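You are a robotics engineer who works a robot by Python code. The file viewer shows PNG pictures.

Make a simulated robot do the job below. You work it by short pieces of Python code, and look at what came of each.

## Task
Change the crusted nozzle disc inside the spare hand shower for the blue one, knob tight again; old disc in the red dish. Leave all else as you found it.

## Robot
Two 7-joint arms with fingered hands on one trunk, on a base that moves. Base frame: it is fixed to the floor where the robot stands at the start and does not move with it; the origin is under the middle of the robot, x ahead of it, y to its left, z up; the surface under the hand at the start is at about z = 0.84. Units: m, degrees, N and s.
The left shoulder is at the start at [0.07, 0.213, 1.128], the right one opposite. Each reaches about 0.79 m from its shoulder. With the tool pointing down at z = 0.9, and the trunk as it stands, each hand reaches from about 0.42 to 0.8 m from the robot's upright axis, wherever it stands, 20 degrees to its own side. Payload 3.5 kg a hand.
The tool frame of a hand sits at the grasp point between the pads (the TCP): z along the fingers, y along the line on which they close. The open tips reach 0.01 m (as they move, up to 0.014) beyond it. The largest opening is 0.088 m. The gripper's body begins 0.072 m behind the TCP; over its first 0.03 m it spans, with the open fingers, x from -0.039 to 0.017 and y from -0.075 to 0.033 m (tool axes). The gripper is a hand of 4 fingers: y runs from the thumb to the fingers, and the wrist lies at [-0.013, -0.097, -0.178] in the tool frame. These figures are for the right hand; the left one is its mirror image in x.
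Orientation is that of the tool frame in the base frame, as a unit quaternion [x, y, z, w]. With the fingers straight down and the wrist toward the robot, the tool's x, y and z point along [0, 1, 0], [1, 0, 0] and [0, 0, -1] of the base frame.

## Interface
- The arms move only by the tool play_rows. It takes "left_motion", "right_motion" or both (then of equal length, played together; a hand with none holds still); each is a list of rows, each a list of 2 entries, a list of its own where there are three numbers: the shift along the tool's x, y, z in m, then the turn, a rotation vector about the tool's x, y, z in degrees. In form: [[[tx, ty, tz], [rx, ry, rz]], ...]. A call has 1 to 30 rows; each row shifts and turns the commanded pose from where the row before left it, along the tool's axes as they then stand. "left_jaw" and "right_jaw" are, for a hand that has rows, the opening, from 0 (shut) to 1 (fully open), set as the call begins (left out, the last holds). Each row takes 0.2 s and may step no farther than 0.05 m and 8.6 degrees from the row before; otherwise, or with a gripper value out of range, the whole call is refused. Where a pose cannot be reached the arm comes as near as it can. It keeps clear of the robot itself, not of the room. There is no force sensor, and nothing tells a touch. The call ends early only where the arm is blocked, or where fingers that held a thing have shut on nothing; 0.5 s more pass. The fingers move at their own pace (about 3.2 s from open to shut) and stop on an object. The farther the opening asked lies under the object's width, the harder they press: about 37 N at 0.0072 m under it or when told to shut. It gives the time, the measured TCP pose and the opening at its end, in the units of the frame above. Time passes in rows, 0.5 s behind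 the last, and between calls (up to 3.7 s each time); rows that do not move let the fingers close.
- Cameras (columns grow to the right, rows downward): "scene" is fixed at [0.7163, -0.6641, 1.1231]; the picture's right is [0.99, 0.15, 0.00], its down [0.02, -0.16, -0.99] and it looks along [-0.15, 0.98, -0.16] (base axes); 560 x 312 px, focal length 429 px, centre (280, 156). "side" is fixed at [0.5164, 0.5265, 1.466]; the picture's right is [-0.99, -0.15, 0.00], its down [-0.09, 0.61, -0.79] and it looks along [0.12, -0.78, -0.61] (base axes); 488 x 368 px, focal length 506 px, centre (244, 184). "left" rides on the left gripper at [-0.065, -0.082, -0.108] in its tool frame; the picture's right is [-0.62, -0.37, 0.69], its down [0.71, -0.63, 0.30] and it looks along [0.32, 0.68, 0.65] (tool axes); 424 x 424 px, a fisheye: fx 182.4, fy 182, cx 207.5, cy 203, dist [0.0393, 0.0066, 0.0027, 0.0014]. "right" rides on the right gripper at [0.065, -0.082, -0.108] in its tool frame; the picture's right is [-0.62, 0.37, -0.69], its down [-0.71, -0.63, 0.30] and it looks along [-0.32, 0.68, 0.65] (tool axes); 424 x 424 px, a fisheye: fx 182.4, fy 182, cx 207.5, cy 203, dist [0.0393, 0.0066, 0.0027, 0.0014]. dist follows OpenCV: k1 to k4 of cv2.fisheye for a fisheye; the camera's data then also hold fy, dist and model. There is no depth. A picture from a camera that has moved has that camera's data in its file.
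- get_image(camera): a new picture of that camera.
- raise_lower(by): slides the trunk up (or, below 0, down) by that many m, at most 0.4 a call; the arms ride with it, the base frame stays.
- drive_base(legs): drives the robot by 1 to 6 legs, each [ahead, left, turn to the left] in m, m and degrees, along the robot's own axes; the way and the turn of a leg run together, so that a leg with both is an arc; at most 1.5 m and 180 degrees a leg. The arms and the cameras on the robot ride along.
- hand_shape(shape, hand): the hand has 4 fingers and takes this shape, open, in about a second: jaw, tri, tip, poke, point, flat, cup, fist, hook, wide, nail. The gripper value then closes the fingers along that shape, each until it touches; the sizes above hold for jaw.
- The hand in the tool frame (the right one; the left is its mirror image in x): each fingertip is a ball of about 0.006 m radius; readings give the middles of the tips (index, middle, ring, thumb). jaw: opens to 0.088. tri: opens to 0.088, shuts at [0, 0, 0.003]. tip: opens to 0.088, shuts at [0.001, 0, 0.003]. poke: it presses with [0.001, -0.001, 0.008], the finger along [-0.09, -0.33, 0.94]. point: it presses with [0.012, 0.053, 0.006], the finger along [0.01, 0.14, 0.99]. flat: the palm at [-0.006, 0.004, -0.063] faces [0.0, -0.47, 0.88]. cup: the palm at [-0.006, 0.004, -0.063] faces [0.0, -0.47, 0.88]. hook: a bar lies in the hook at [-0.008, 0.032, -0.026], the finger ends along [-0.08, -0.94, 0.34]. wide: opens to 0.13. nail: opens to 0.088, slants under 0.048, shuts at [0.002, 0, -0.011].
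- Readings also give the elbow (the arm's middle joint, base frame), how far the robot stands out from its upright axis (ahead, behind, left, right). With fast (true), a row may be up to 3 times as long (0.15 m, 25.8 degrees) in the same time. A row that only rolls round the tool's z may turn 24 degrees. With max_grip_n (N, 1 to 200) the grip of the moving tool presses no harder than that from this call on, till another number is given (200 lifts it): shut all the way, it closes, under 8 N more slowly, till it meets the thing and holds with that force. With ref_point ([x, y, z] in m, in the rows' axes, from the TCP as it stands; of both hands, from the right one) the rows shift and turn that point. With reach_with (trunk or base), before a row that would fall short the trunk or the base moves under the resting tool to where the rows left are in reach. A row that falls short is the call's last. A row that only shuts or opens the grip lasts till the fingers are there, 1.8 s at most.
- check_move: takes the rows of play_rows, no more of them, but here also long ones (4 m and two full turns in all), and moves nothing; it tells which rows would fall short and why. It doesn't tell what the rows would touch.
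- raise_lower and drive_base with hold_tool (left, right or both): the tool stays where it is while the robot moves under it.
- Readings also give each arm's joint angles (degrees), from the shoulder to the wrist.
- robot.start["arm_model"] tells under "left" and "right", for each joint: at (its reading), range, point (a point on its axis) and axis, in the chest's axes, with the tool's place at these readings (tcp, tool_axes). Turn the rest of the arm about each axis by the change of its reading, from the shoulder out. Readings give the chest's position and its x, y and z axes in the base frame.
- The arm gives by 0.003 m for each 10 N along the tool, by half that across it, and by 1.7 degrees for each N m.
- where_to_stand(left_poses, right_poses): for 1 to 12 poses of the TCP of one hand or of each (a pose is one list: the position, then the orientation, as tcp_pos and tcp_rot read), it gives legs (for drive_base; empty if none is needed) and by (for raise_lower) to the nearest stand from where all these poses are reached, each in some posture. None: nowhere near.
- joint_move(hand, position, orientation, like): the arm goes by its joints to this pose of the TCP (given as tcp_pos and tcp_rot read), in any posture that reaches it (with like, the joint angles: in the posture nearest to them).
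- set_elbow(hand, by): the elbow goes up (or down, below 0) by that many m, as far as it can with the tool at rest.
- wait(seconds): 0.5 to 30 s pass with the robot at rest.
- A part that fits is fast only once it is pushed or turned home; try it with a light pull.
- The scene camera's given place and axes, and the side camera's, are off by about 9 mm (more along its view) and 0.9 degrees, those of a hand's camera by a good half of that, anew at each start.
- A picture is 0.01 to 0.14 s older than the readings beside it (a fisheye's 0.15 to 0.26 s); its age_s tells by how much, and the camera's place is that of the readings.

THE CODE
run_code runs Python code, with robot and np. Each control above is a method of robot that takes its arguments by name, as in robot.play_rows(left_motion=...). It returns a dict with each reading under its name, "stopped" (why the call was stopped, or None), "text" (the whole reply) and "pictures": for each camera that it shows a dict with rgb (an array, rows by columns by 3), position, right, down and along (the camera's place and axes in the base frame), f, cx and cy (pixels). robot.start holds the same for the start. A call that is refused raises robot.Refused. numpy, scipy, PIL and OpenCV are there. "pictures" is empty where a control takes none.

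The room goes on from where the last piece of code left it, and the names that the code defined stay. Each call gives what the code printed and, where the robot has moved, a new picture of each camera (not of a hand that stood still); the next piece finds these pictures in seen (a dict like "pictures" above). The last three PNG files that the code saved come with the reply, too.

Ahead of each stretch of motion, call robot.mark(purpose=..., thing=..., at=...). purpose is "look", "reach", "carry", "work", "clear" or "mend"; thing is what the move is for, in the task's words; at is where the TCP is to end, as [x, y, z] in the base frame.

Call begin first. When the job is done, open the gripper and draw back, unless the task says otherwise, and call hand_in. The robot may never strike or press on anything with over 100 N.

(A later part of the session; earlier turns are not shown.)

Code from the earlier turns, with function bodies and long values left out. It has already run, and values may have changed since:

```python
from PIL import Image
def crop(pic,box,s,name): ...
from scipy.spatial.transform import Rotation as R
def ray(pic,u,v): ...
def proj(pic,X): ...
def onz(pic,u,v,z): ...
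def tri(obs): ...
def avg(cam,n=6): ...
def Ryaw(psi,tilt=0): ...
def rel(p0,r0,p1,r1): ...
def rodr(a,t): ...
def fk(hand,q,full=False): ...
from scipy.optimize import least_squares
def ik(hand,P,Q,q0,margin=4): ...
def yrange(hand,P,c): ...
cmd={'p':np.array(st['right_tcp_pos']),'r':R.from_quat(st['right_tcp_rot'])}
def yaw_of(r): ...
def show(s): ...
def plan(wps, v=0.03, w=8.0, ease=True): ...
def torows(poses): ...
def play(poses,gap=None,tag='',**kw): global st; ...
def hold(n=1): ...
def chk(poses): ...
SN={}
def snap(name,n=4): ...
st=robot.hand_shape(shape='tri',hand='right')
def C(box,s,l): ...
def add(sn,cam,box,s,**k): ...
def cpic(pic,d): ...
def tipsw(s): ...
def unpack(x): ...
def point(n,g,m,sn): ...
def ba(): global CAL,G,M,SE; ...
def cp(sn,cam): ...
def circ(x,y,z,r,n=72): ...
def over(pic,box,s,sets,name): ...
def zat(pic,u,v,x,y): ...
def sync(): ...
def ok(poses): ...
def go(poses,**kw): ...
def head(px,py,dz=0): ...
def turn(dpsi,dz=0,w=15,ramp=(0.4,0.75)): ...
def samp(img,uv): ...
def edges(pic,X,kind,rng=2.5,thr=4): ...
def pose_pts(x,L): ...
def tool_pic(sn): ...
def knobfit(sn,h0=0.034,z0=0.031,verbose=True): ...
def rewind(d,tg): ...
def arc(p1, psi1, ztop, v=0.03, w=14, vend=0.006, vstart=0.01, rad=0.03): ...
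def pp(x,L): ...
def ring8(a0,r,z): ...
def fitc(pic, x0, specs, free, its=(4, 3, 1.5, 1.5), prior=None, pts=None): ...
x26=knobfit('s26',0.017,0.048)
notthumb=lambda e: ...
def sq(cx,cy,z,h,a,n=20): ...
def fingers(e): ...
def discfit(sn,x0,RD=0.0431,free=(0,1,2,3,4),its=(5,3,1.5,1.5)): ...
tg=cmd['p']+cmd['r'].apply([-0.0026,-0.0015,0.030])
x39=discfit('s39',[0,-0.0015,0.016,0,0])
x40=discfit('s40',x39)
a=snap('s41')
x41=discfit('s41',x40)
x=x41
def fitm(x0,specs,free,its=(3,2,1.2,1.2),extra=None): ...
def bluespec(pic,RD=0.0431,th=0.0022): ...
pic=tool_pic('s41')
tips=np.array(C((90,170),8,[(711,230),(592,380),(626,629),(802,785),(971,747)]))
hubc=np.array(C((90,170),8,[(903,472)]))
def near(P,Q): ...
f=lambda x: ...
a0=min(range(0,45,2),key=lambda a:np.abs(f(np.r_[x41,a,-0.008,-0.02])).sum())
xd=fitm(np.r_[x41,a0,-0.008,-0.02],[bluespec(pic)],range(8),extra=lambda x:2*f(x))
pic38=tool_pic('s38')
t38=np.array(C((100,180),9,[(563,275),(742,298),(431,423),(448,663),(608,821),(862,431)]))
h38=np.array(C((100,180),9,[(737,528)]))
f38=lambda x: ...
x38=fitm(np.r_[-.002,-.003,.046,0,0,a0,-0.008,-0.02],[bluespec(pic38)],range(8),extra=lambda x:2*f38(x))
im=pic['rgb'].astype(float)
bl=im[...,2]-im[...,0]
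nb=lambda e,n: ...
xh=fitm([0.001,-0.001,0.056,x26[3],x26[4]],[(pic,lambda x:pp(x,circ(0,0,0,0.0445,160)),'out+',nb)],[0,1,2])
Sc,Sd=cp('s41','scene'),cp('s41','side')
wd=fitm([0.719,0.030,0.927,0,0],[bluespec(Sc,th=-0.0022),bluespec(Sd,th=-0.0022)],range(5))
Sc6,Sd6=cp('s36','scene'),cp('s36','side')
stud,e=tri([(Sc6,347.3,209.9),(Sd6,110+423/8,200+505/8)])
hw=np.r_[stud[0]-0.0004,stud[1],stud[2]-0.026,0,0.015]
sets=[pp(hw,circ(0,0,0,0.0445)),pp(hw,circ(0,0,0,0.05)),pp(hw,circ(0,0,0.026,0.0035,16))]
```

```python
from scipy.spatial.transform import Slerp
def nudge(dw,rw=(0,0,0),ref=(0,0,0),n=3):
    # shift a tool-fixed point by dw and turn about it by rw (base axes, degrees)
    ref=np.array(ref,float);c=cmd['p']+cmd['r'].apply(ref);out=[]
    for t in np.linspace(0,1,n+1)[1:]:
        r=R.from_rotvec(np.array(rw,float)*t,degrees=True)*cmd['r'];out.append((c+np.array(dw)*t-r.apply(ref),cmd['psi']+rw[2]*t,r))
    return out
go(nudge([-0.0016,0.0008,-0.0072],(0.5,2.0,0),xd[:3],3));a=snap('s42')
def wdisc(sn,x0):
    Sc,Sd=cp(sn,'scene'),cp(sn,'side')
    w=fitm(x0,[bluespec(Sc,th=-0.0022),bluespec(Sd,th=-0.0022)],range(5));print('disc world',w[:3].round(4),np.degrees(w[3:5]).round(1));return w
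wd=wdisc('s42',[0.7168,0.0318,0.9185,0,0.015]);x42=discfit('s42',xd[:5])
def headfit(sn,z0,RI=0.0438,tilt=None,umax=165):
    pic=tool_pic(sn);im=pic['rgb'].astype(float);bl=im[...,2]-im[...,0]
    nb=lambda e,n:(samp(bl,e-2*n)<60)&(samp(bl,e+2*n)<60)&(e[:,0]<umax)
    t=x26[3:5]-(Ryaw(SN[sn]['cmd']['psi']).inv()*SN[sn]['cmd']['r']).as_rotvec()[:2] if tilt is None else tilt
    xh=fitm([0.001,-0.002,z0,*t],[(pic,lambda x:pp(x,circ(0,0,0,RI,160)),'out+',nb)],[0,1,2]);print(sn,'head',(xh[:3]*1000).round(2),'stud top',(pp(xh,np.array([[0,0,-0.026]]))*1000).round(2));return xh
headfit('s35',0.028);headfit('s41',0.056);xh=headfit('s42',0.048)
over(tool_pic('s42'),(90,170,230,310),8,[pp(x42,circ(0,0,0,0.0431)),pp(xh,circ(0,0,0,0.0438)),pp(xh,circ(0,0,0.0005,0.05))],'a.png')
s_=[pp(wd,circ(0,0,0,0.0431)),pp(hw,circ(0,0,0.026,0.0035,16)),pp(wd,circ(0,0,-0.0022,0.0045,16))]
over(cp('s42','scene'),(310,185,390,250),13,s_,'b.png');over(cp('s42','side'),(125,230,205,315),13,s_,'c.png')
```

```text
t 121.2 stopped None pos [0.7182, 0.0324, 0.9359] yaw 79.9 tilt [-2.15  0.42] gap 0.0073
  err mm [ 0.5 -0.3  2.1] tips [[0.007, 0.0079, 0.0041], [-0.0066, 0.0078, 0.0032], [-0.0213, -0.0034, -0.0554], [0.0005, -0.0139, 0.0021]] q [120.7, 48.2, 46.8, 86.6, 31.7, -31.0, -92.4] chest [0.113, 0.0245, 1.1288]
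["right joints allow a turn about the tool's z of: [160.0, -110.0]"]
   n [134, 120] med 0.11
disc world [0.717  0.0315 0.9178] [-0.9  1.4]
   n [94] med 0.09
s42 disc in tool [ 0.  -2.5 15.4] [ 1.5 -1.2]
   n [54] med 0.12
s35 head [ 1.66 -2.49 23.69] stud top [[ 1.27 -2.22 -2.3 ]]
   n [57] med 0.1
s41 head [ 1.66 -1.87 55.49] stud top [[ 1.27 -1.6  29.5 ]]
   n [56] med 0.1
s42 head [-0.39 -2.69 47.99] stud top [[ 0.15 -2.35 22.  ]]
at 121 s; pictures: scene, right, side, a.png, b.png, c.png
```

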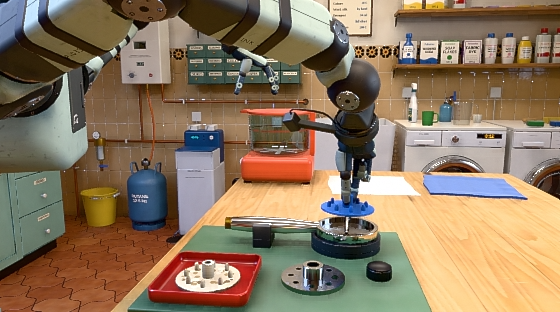

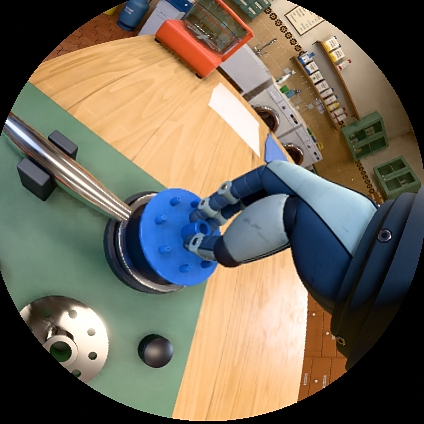

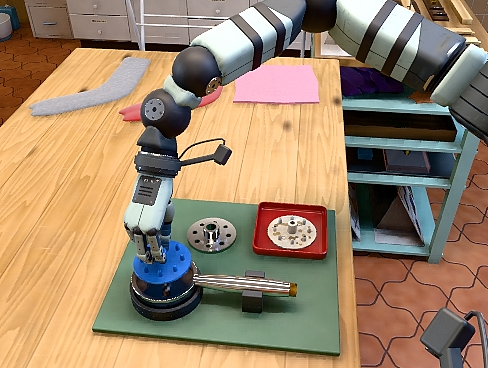

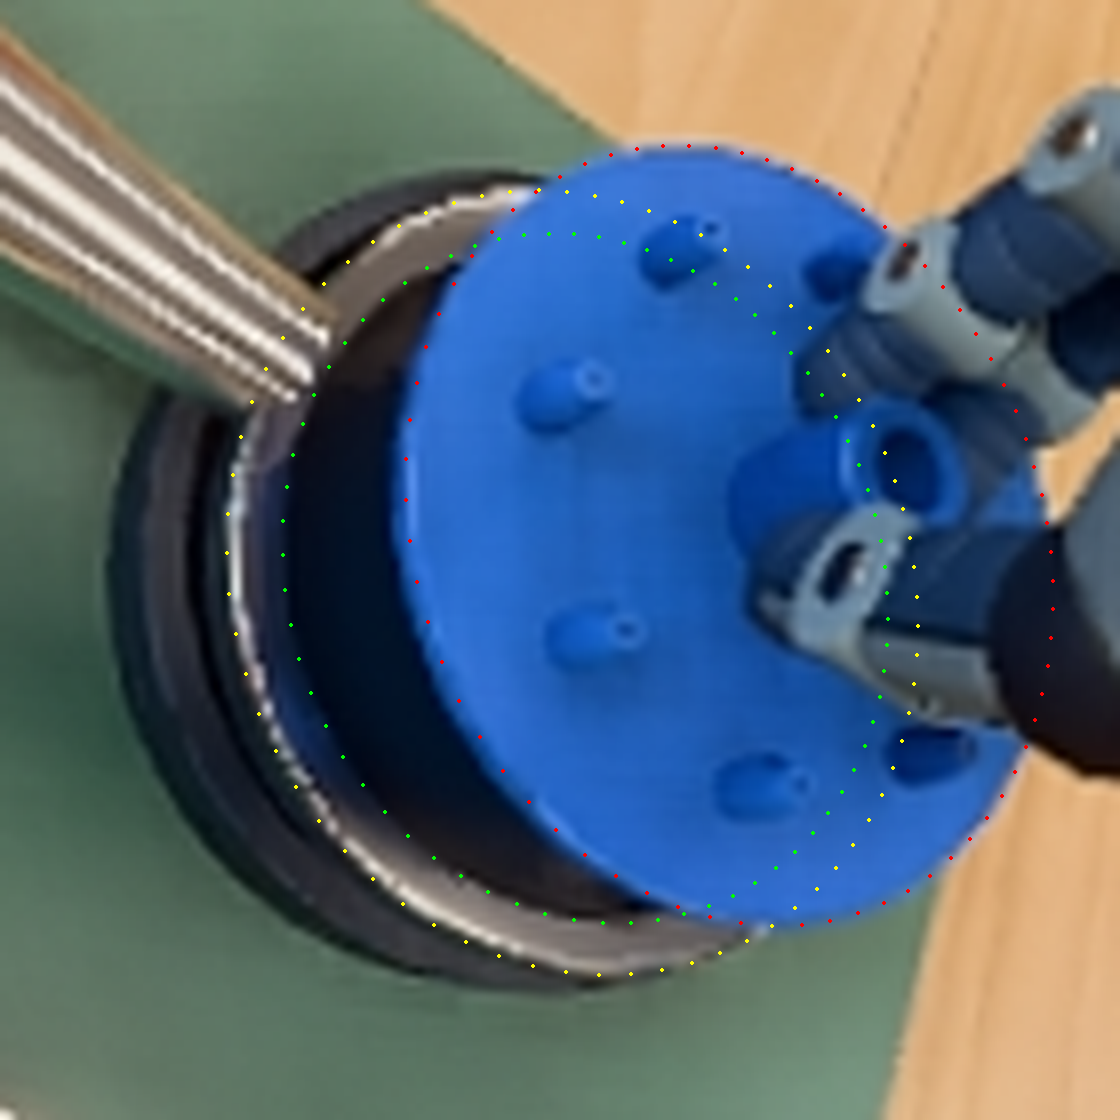

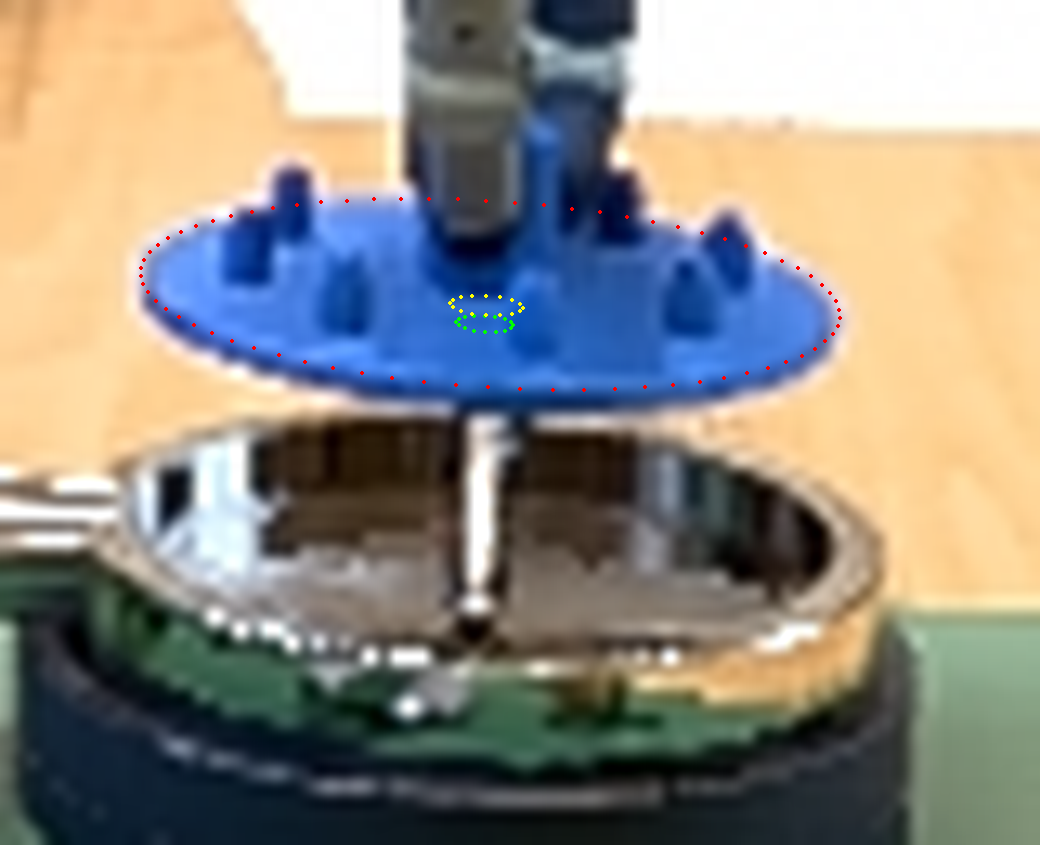

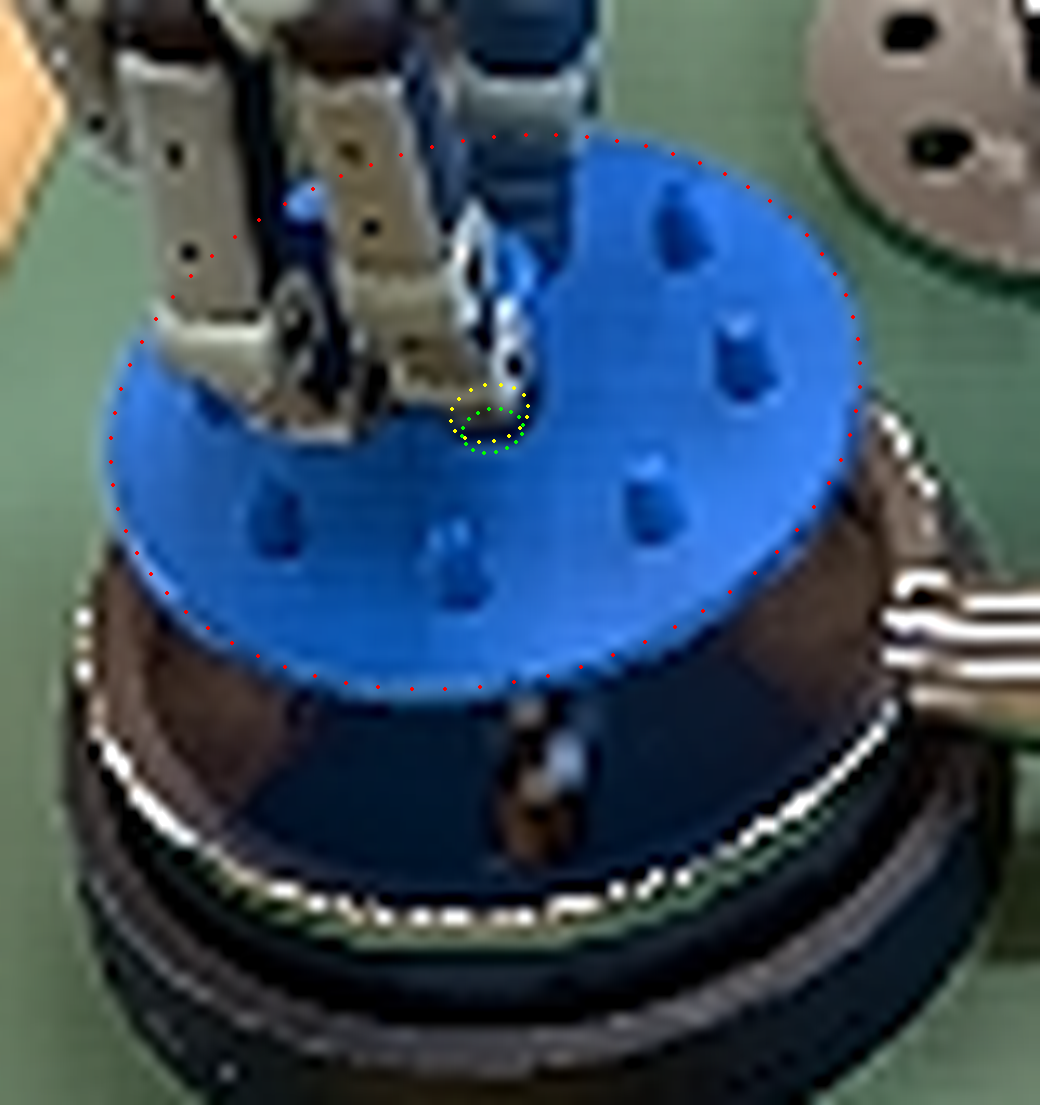

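```python
go(nudge([-0.0003,0.0002,-0.009],n=4));a=snap('s43')
wd=wdisc('s43',wd+[0,0,-0.009,0,0]);x43=discfit('s43',x42);xh=headfit('s43',0.039)
crop(a['right'],(90,170,230,310),8,'a.png');crop(a['scene'],(310,185,390,250),13,'b.png')
```

```text
t 122.5 stopped None pos [0.7176, 0.0324, 0.9256] yaw 79.9 tilt [-2.14  0.53] gap 0.0061
  err mm [ 0.2 -0.5  0.8] tips [[0.007, 0.0079, 0.0041], [-0.0083, 0.0073, 0.0039], [-0.0213, -0.0034, -0.0554], [0.0004, -0.0126, 0.0028]] q [119.6, 48.3, 46.5, 86.8, 30.6, -30.2, -92.7] chest [0.113, 0.0243, 1.1288]
["right joints allow a turn about the tool's z of: [160.0, -190.0]"]
   n [137, 126] med 0.2
disc world [0.7162 0.0313 0.9075] [-0.7  2.6]
   n [91] med 0.1
s43 disc in tool [ 0.5 -3.  15.2] [ 3.1 -0.7]
   n [45] med 0.1
s43 head [-0.42 -2.8  36.78] stud top [[ 0.13 -2.46 10.79]]
at 122 s; pictures: scene, right, side, a.png, b.png
```

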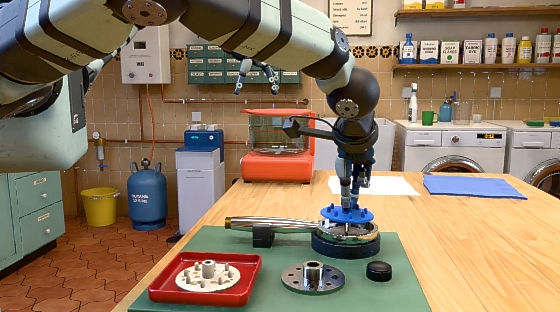

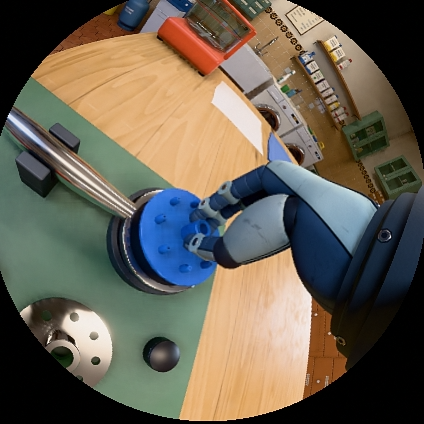

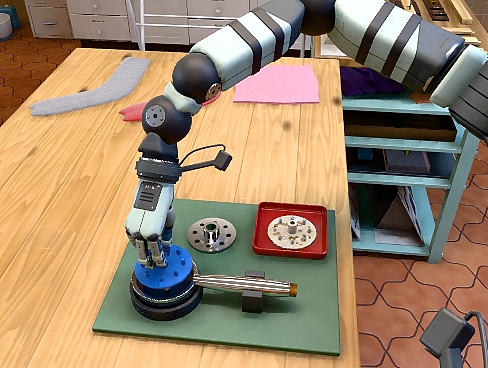

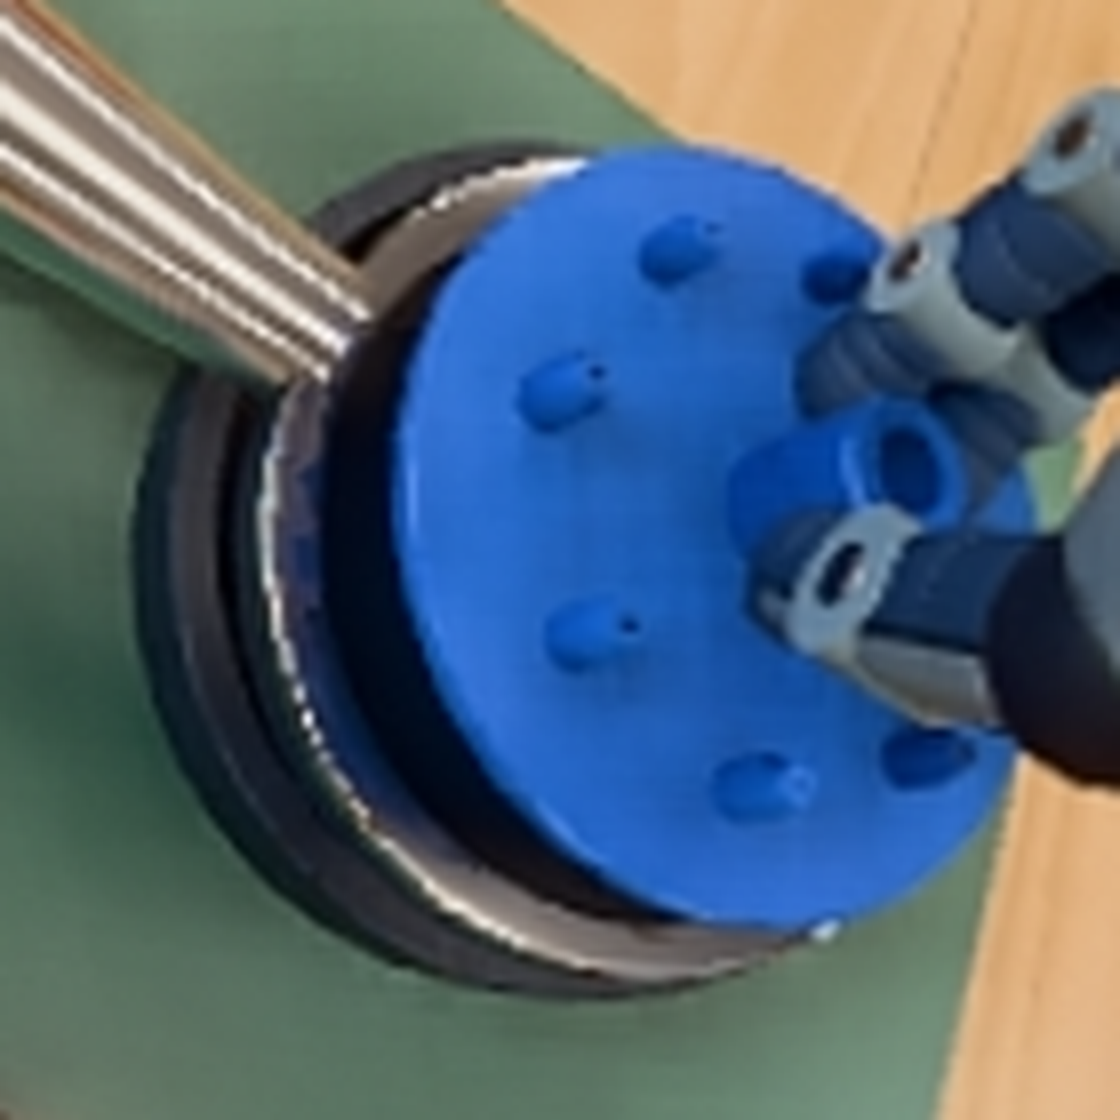

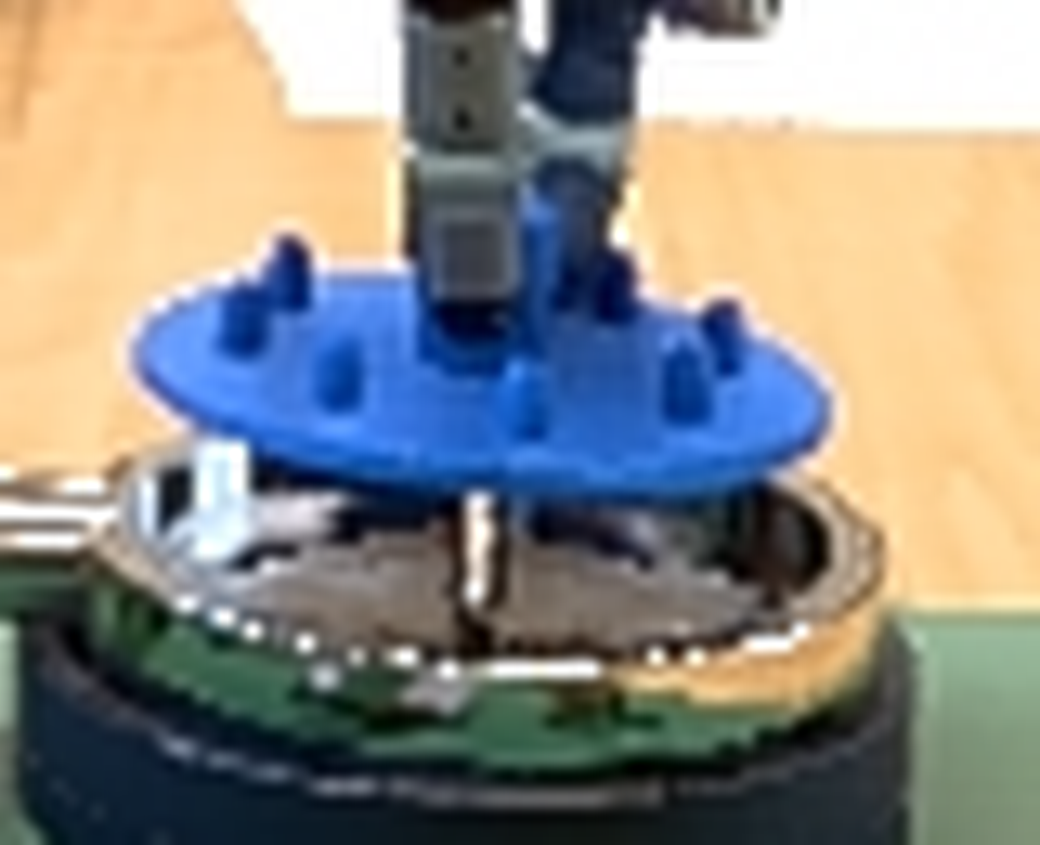

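```python
go(nudge([-0.0003,-0.0004,-0.0265],(0,-1.0,0),x43[:3],n=8));a=snap('s44')
wd=wdisc('s44',[0.7163,0.0315,0.881,0,0.015]);x44=discfit('s44',x43)
crop(a['right'],(110,160,250,300),8,'a.png');crop(a['scene'],(310,185,390,250),13,'b.png');crop(a['side'],(125,230,205,315),13,'c.png')
```

```text
t 124.3 stopped None pos [0.7168, 0.0319, 0.9] yaw 80.0 tilt [-1.32  0.69] gap 0.0058
  err mm [-0.1 -0.6  1.7] tips [[0.007, 0.0079, 0.0041], [-0.0083, 0.0073, 0.0039], [-0.0213, -0.0034, -0.0554], [0.0004, -0.0126, 0.0028]] q [116.7, 48.9, 45.7, 87.7, 27.5, -27.2, -93.6] chest [0.1131, 0.0244, 1.1288]
["right joints allow a turn about the tool's z of: [160.0, -180.0]"]
   n [117, 114] med 0.21
disc world [0.7162 0.0316 0.8879] [-1.   0.5]
   n [88] med 0.19
s44 disc in tool [-0.3 -2.2 10.6] [-0.  -1.6]
at 124 s; pictures: scene, right, side, a.png, b.png, c.png
```

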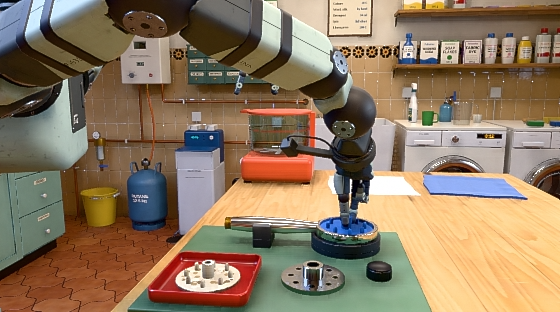

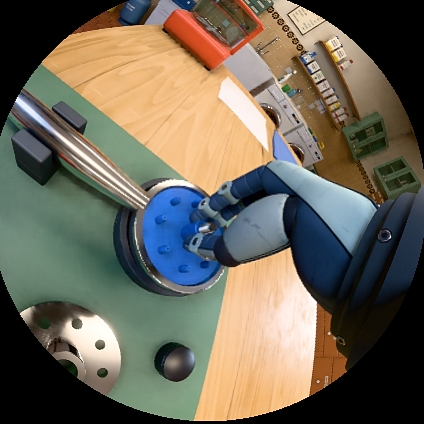

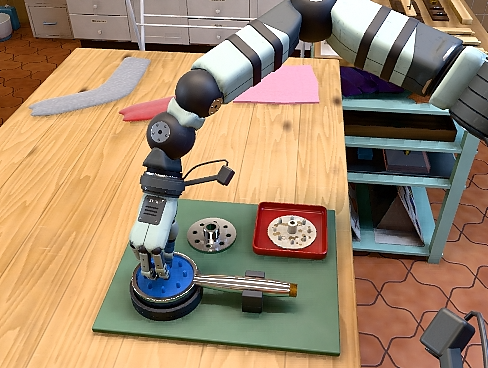

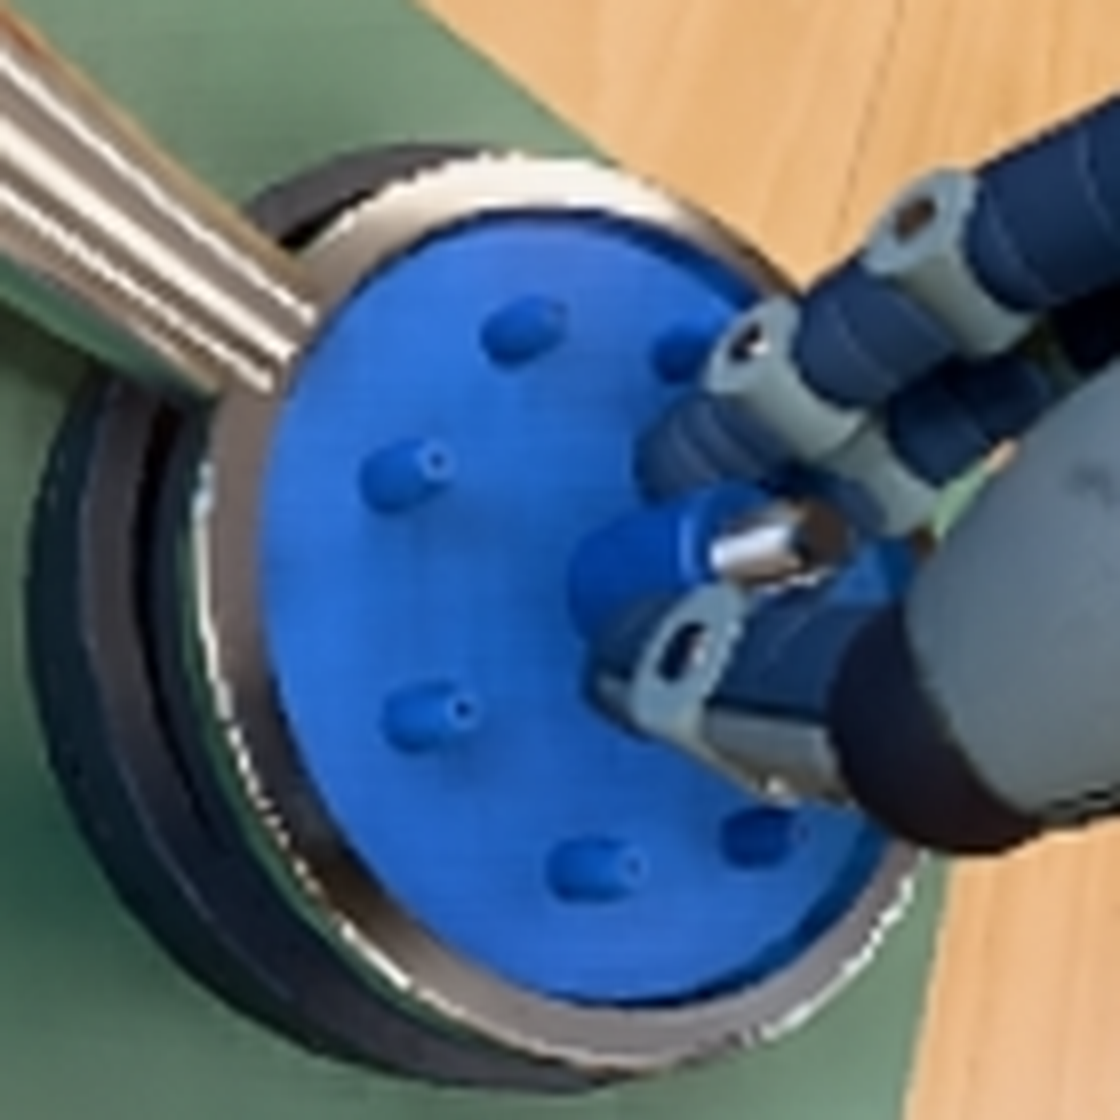

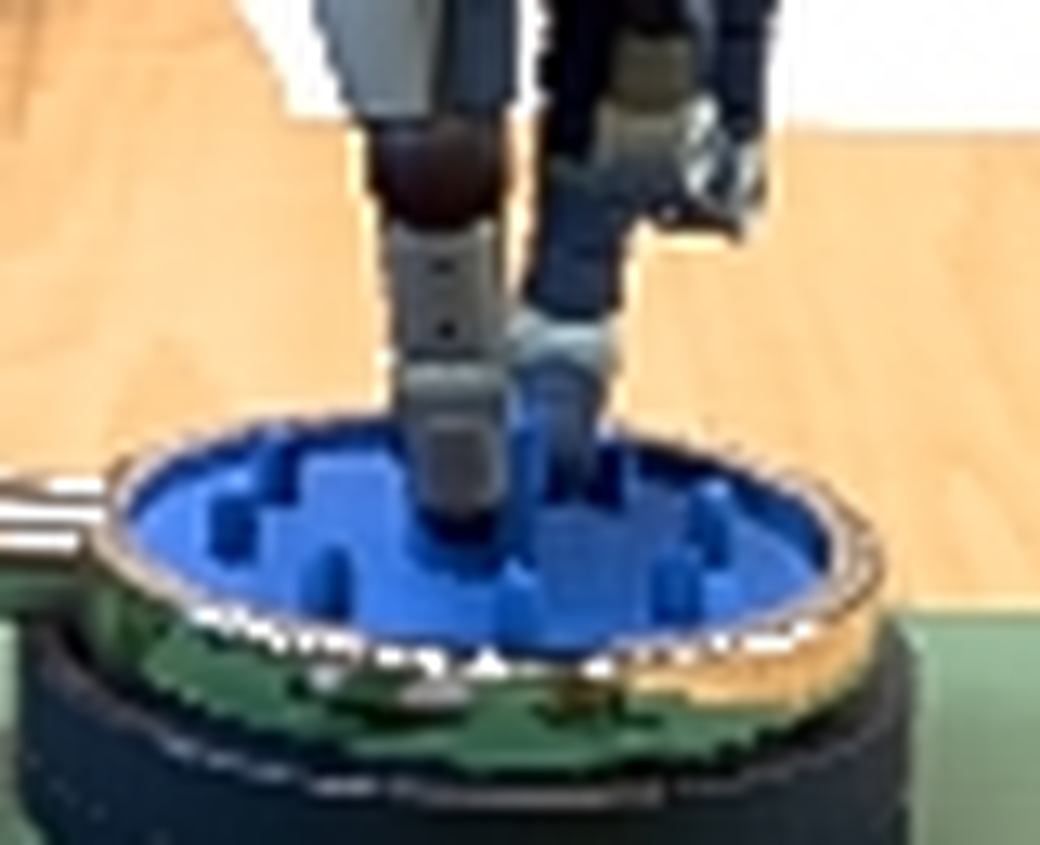

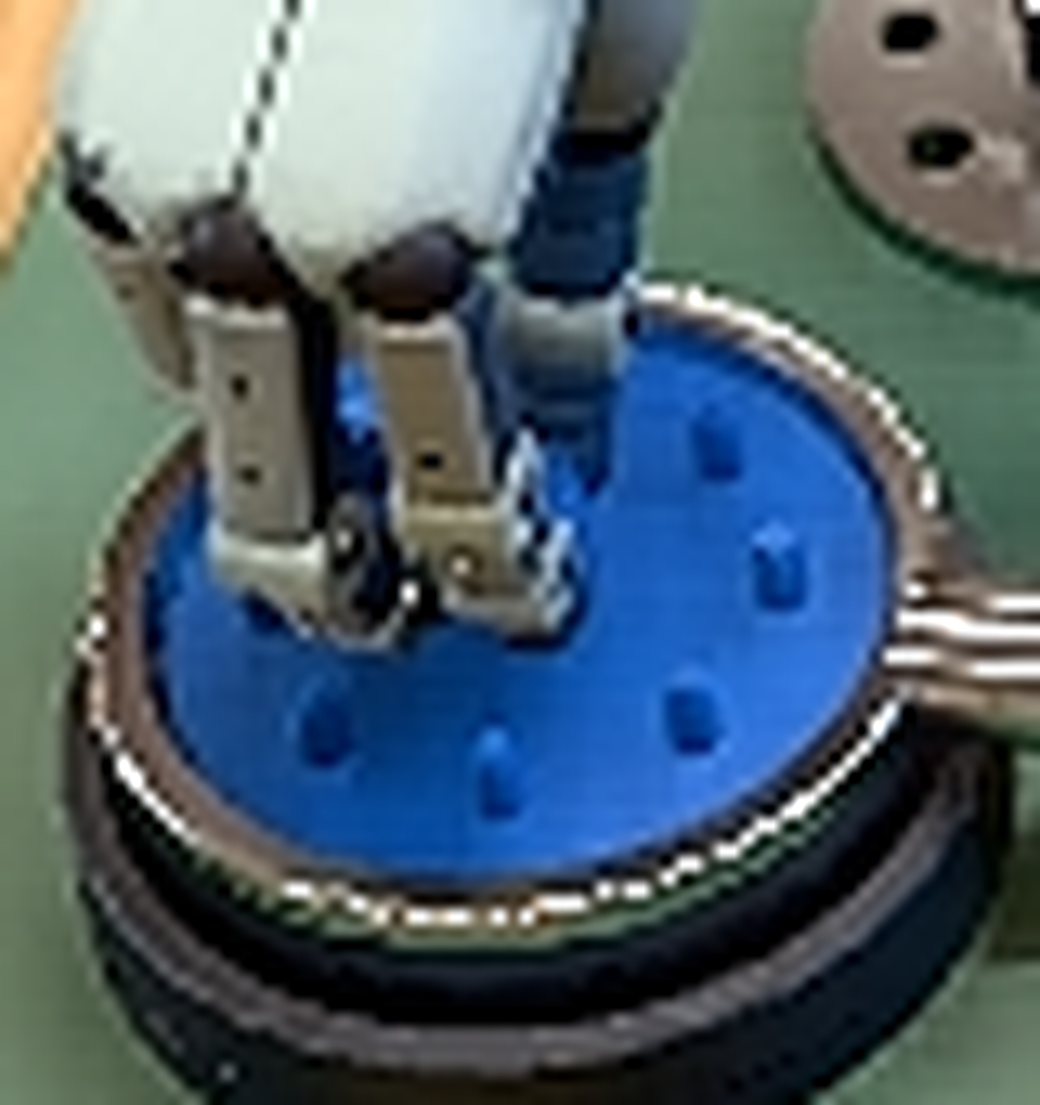

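```python
robot.mark(purpose='work',thing='blue nozzle disc',at=[0.7168,0.0325,0.894])
go(nudge([0,0,-0.0045],n=2));a=snap('s45')
robot.mark(purpose='clear',thing='blue nozzle disc',at=[0.7168,0.0325,0.93])
go(hold(1),gap=0.028);b=snap('s46')
crop(a['right'],(110,160,250,300),8,'a.png');crop(b['right'],(110,160,250,300),8,'b.png')
W=Image.new('RGB',(1280,1040))
for i,s in enumerate(['s33','s34','s46','s45']):W.paste(Image.fromarray(SN[s]['scene']['rgb']).crop((310,185,390,250)).resize((640,520),Image.LANCZOS),(640*(i%2),520*(i//2)))
W.save('c.png')
```

```text
t 125.2 stopped None pos [0.7158, 0.0318, 0.8974] yaw 79.9 tilt [-0.98  0.66] gap 0.0065
  err mm [-1.1 -0.7  3.6] tips [[0.0084, 0.006, 0.0036], [-0.0077, 0.0069, 0.0032], [-0.0213, -0.0034, -0.0554], [-0.0003, -0.0134, 0.002]] q [116.3, 48.9, 45.7, 87.7, 27.0, -26.8, -93.6] chest [0.1125, 0.0241, 1.1288]
["right joints allow a turn about the tool's z of: [160.0, -180.0]"]
t 126.7 stopped None pos [0.7169, 0.0311, 0.8952] yaw 79.9 tilt [-1.21  0.68] gap 0.0277
  err mm [ 0.  -1.4  1.4] tips [[0.0077, 0.0197, 0.004], [-0.0082, 0.0196, 0.0031], [-0.0208, -0.0062, -0.0471], [0.0003, -0.0212, 0.0025]] q [116.1, 48.9, 45.6, 87.8, 27.0, -26.7, -93.7] chest [0.1129, 0.0243, 1.1288]
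["right joints allow a turn about the tool's z of: [160.0, -180.0]"]
at 127 s; pictures: scene, right, side, a.png, b.png, c.png
```

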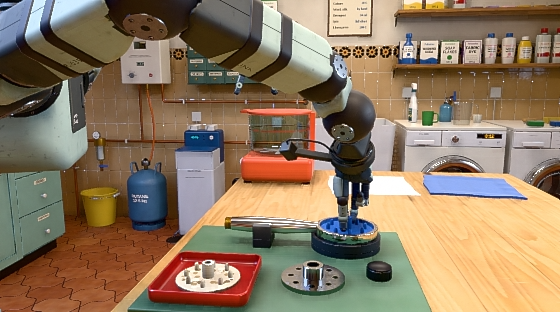

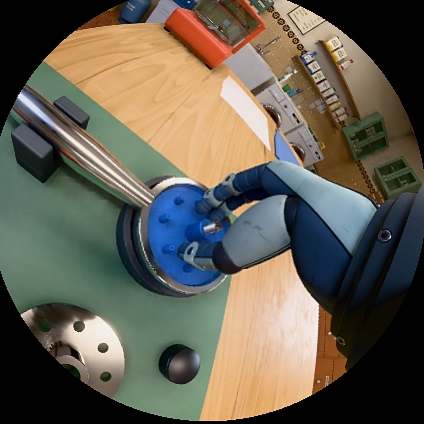

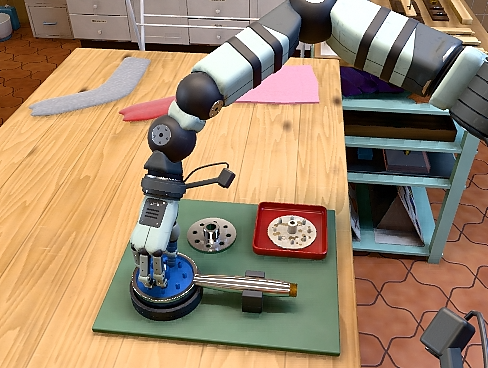

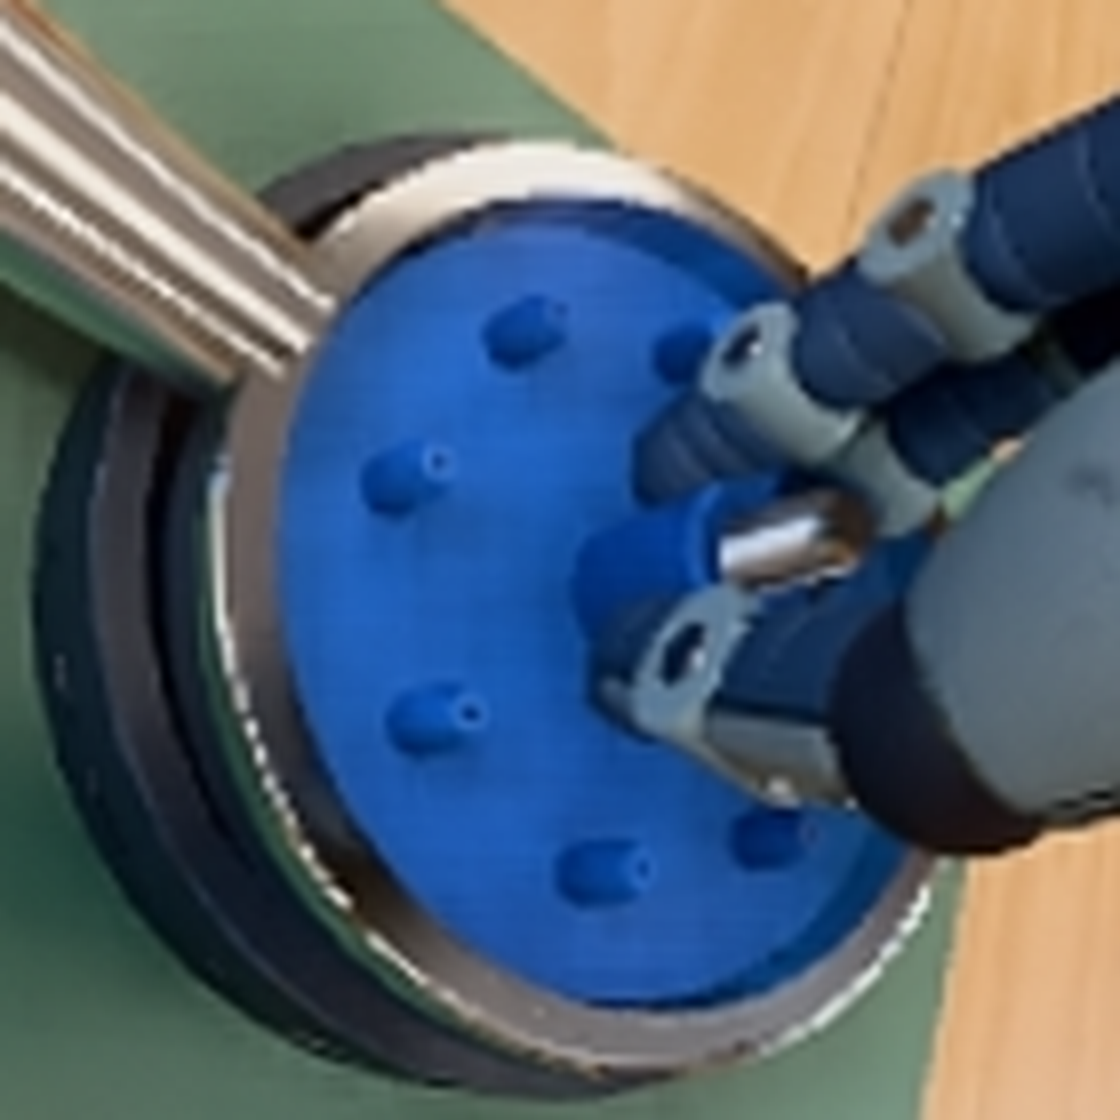

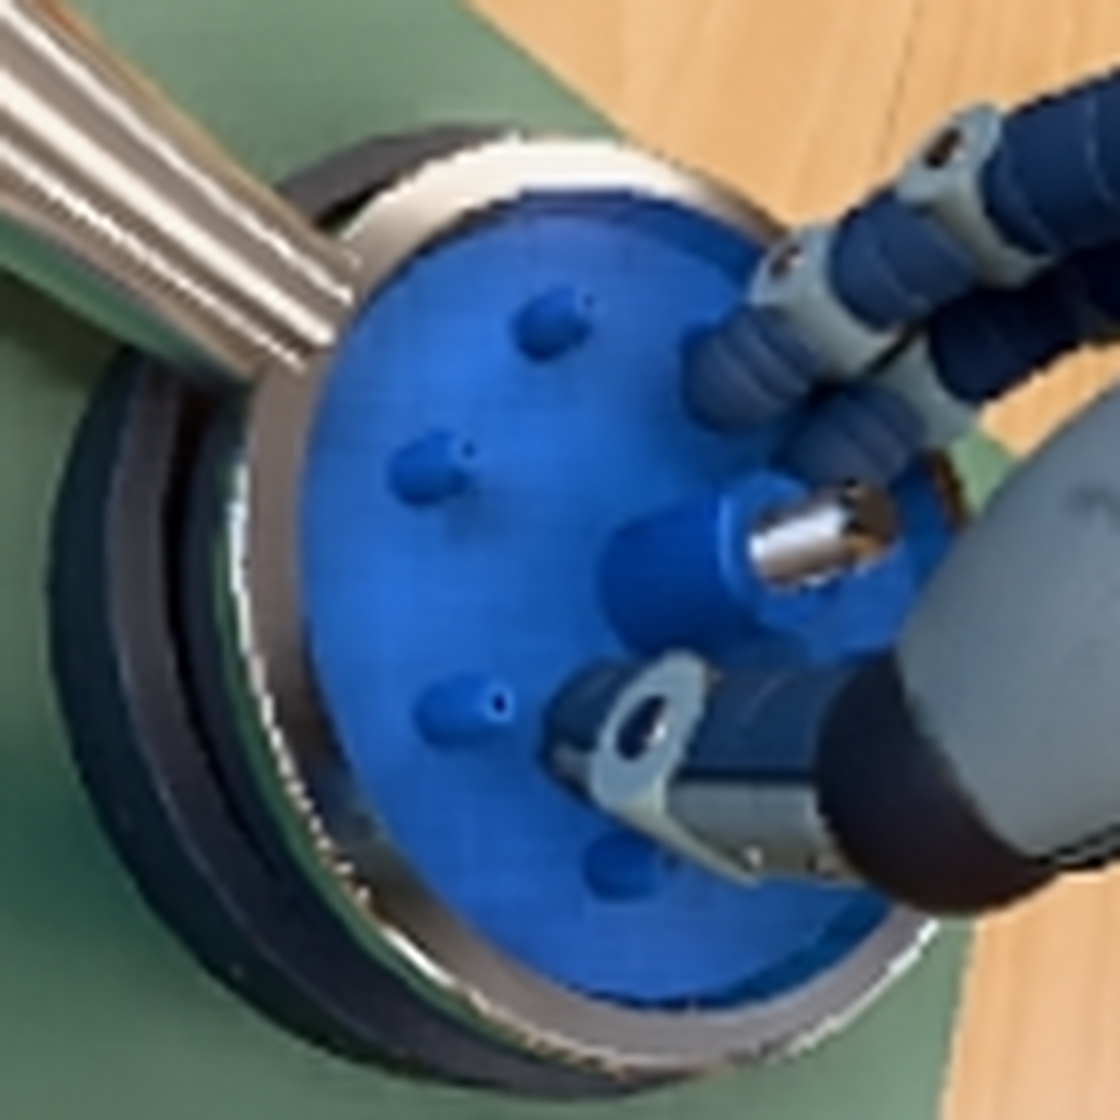

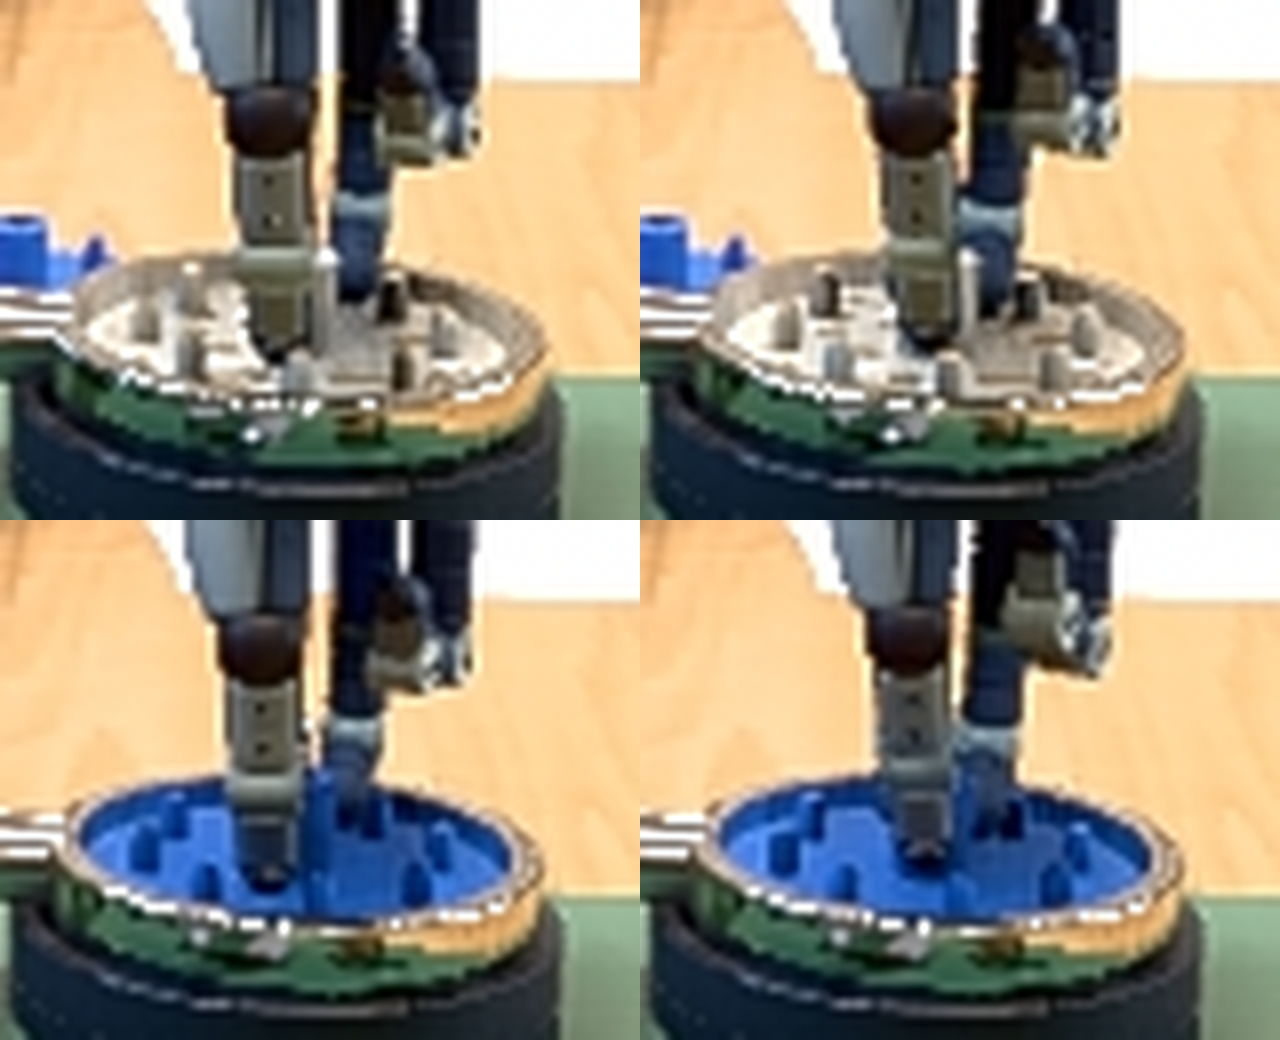

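```python
c=cmd['p'].copy()
go(plan([([c[0],c[1],0.932],80)],v=0.014));a=snap('s47')
robot.mark(purpose='reach',thing='face plate',at=[0.672,-0.098,0.8695])
rv=[0.01,0.022]
go(arc([0.6722,-0.0984,0.8695],71,0.932,vend=0.004),gap=0.042);b=snap('s48')
crop(a['right'],(100,180,220,300),9,'a.png');crop(b['right'],(110,160,250,300),8,'b.png');crop(b['side'],(125,215,245,315),10,'c.png')
```

```text
t 127.9 stopped None pos [0.7159, 0.0306, 0.9329] yaw 79.9 tilt [-0.21  0.25] gap 0.0277
  err mm [-1.  -1.9  0.9] tips [[0.0077, 0.0197, 0.004], [-0.0082, 0.0196, 0.0031], [-0.0208, -0.0062, -0.0471], [0.0003, -0.0212, 0.0025]] q [121.0, 49.3, 47.2, 88.8, 32.0, -28.1, -93.4] chest [0.1128, 0.0243, 1.1286]
["right joints allow a turn about the tool's z of: [160.0, -180.0]"]
t 131.2 stopped None pos [0.673, -0.0991, 0.8705] yaw 71.2 tilt [-0.08  0.24] gap 0.0402
  err mm [ 0.8 -0.7  1. ] tips [[0.0081, 0.0277, 0.0039], [-0.0086, 0.0262, 0.0036], [-0.0208, -0.0062, -0.0471], [-0.0001, -0.028, 0.002]] q [131.0, 75.0, 34.2, 104.0, 36.2, -17.6, -104.2] chest [0.1123, 0.0232, 1.1286]
["right joints allow a turn about the tool's z of: [300.0, -160.0]"]
at 131 s; pictures: scene, right, side, a.png, b.png, c.png
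```

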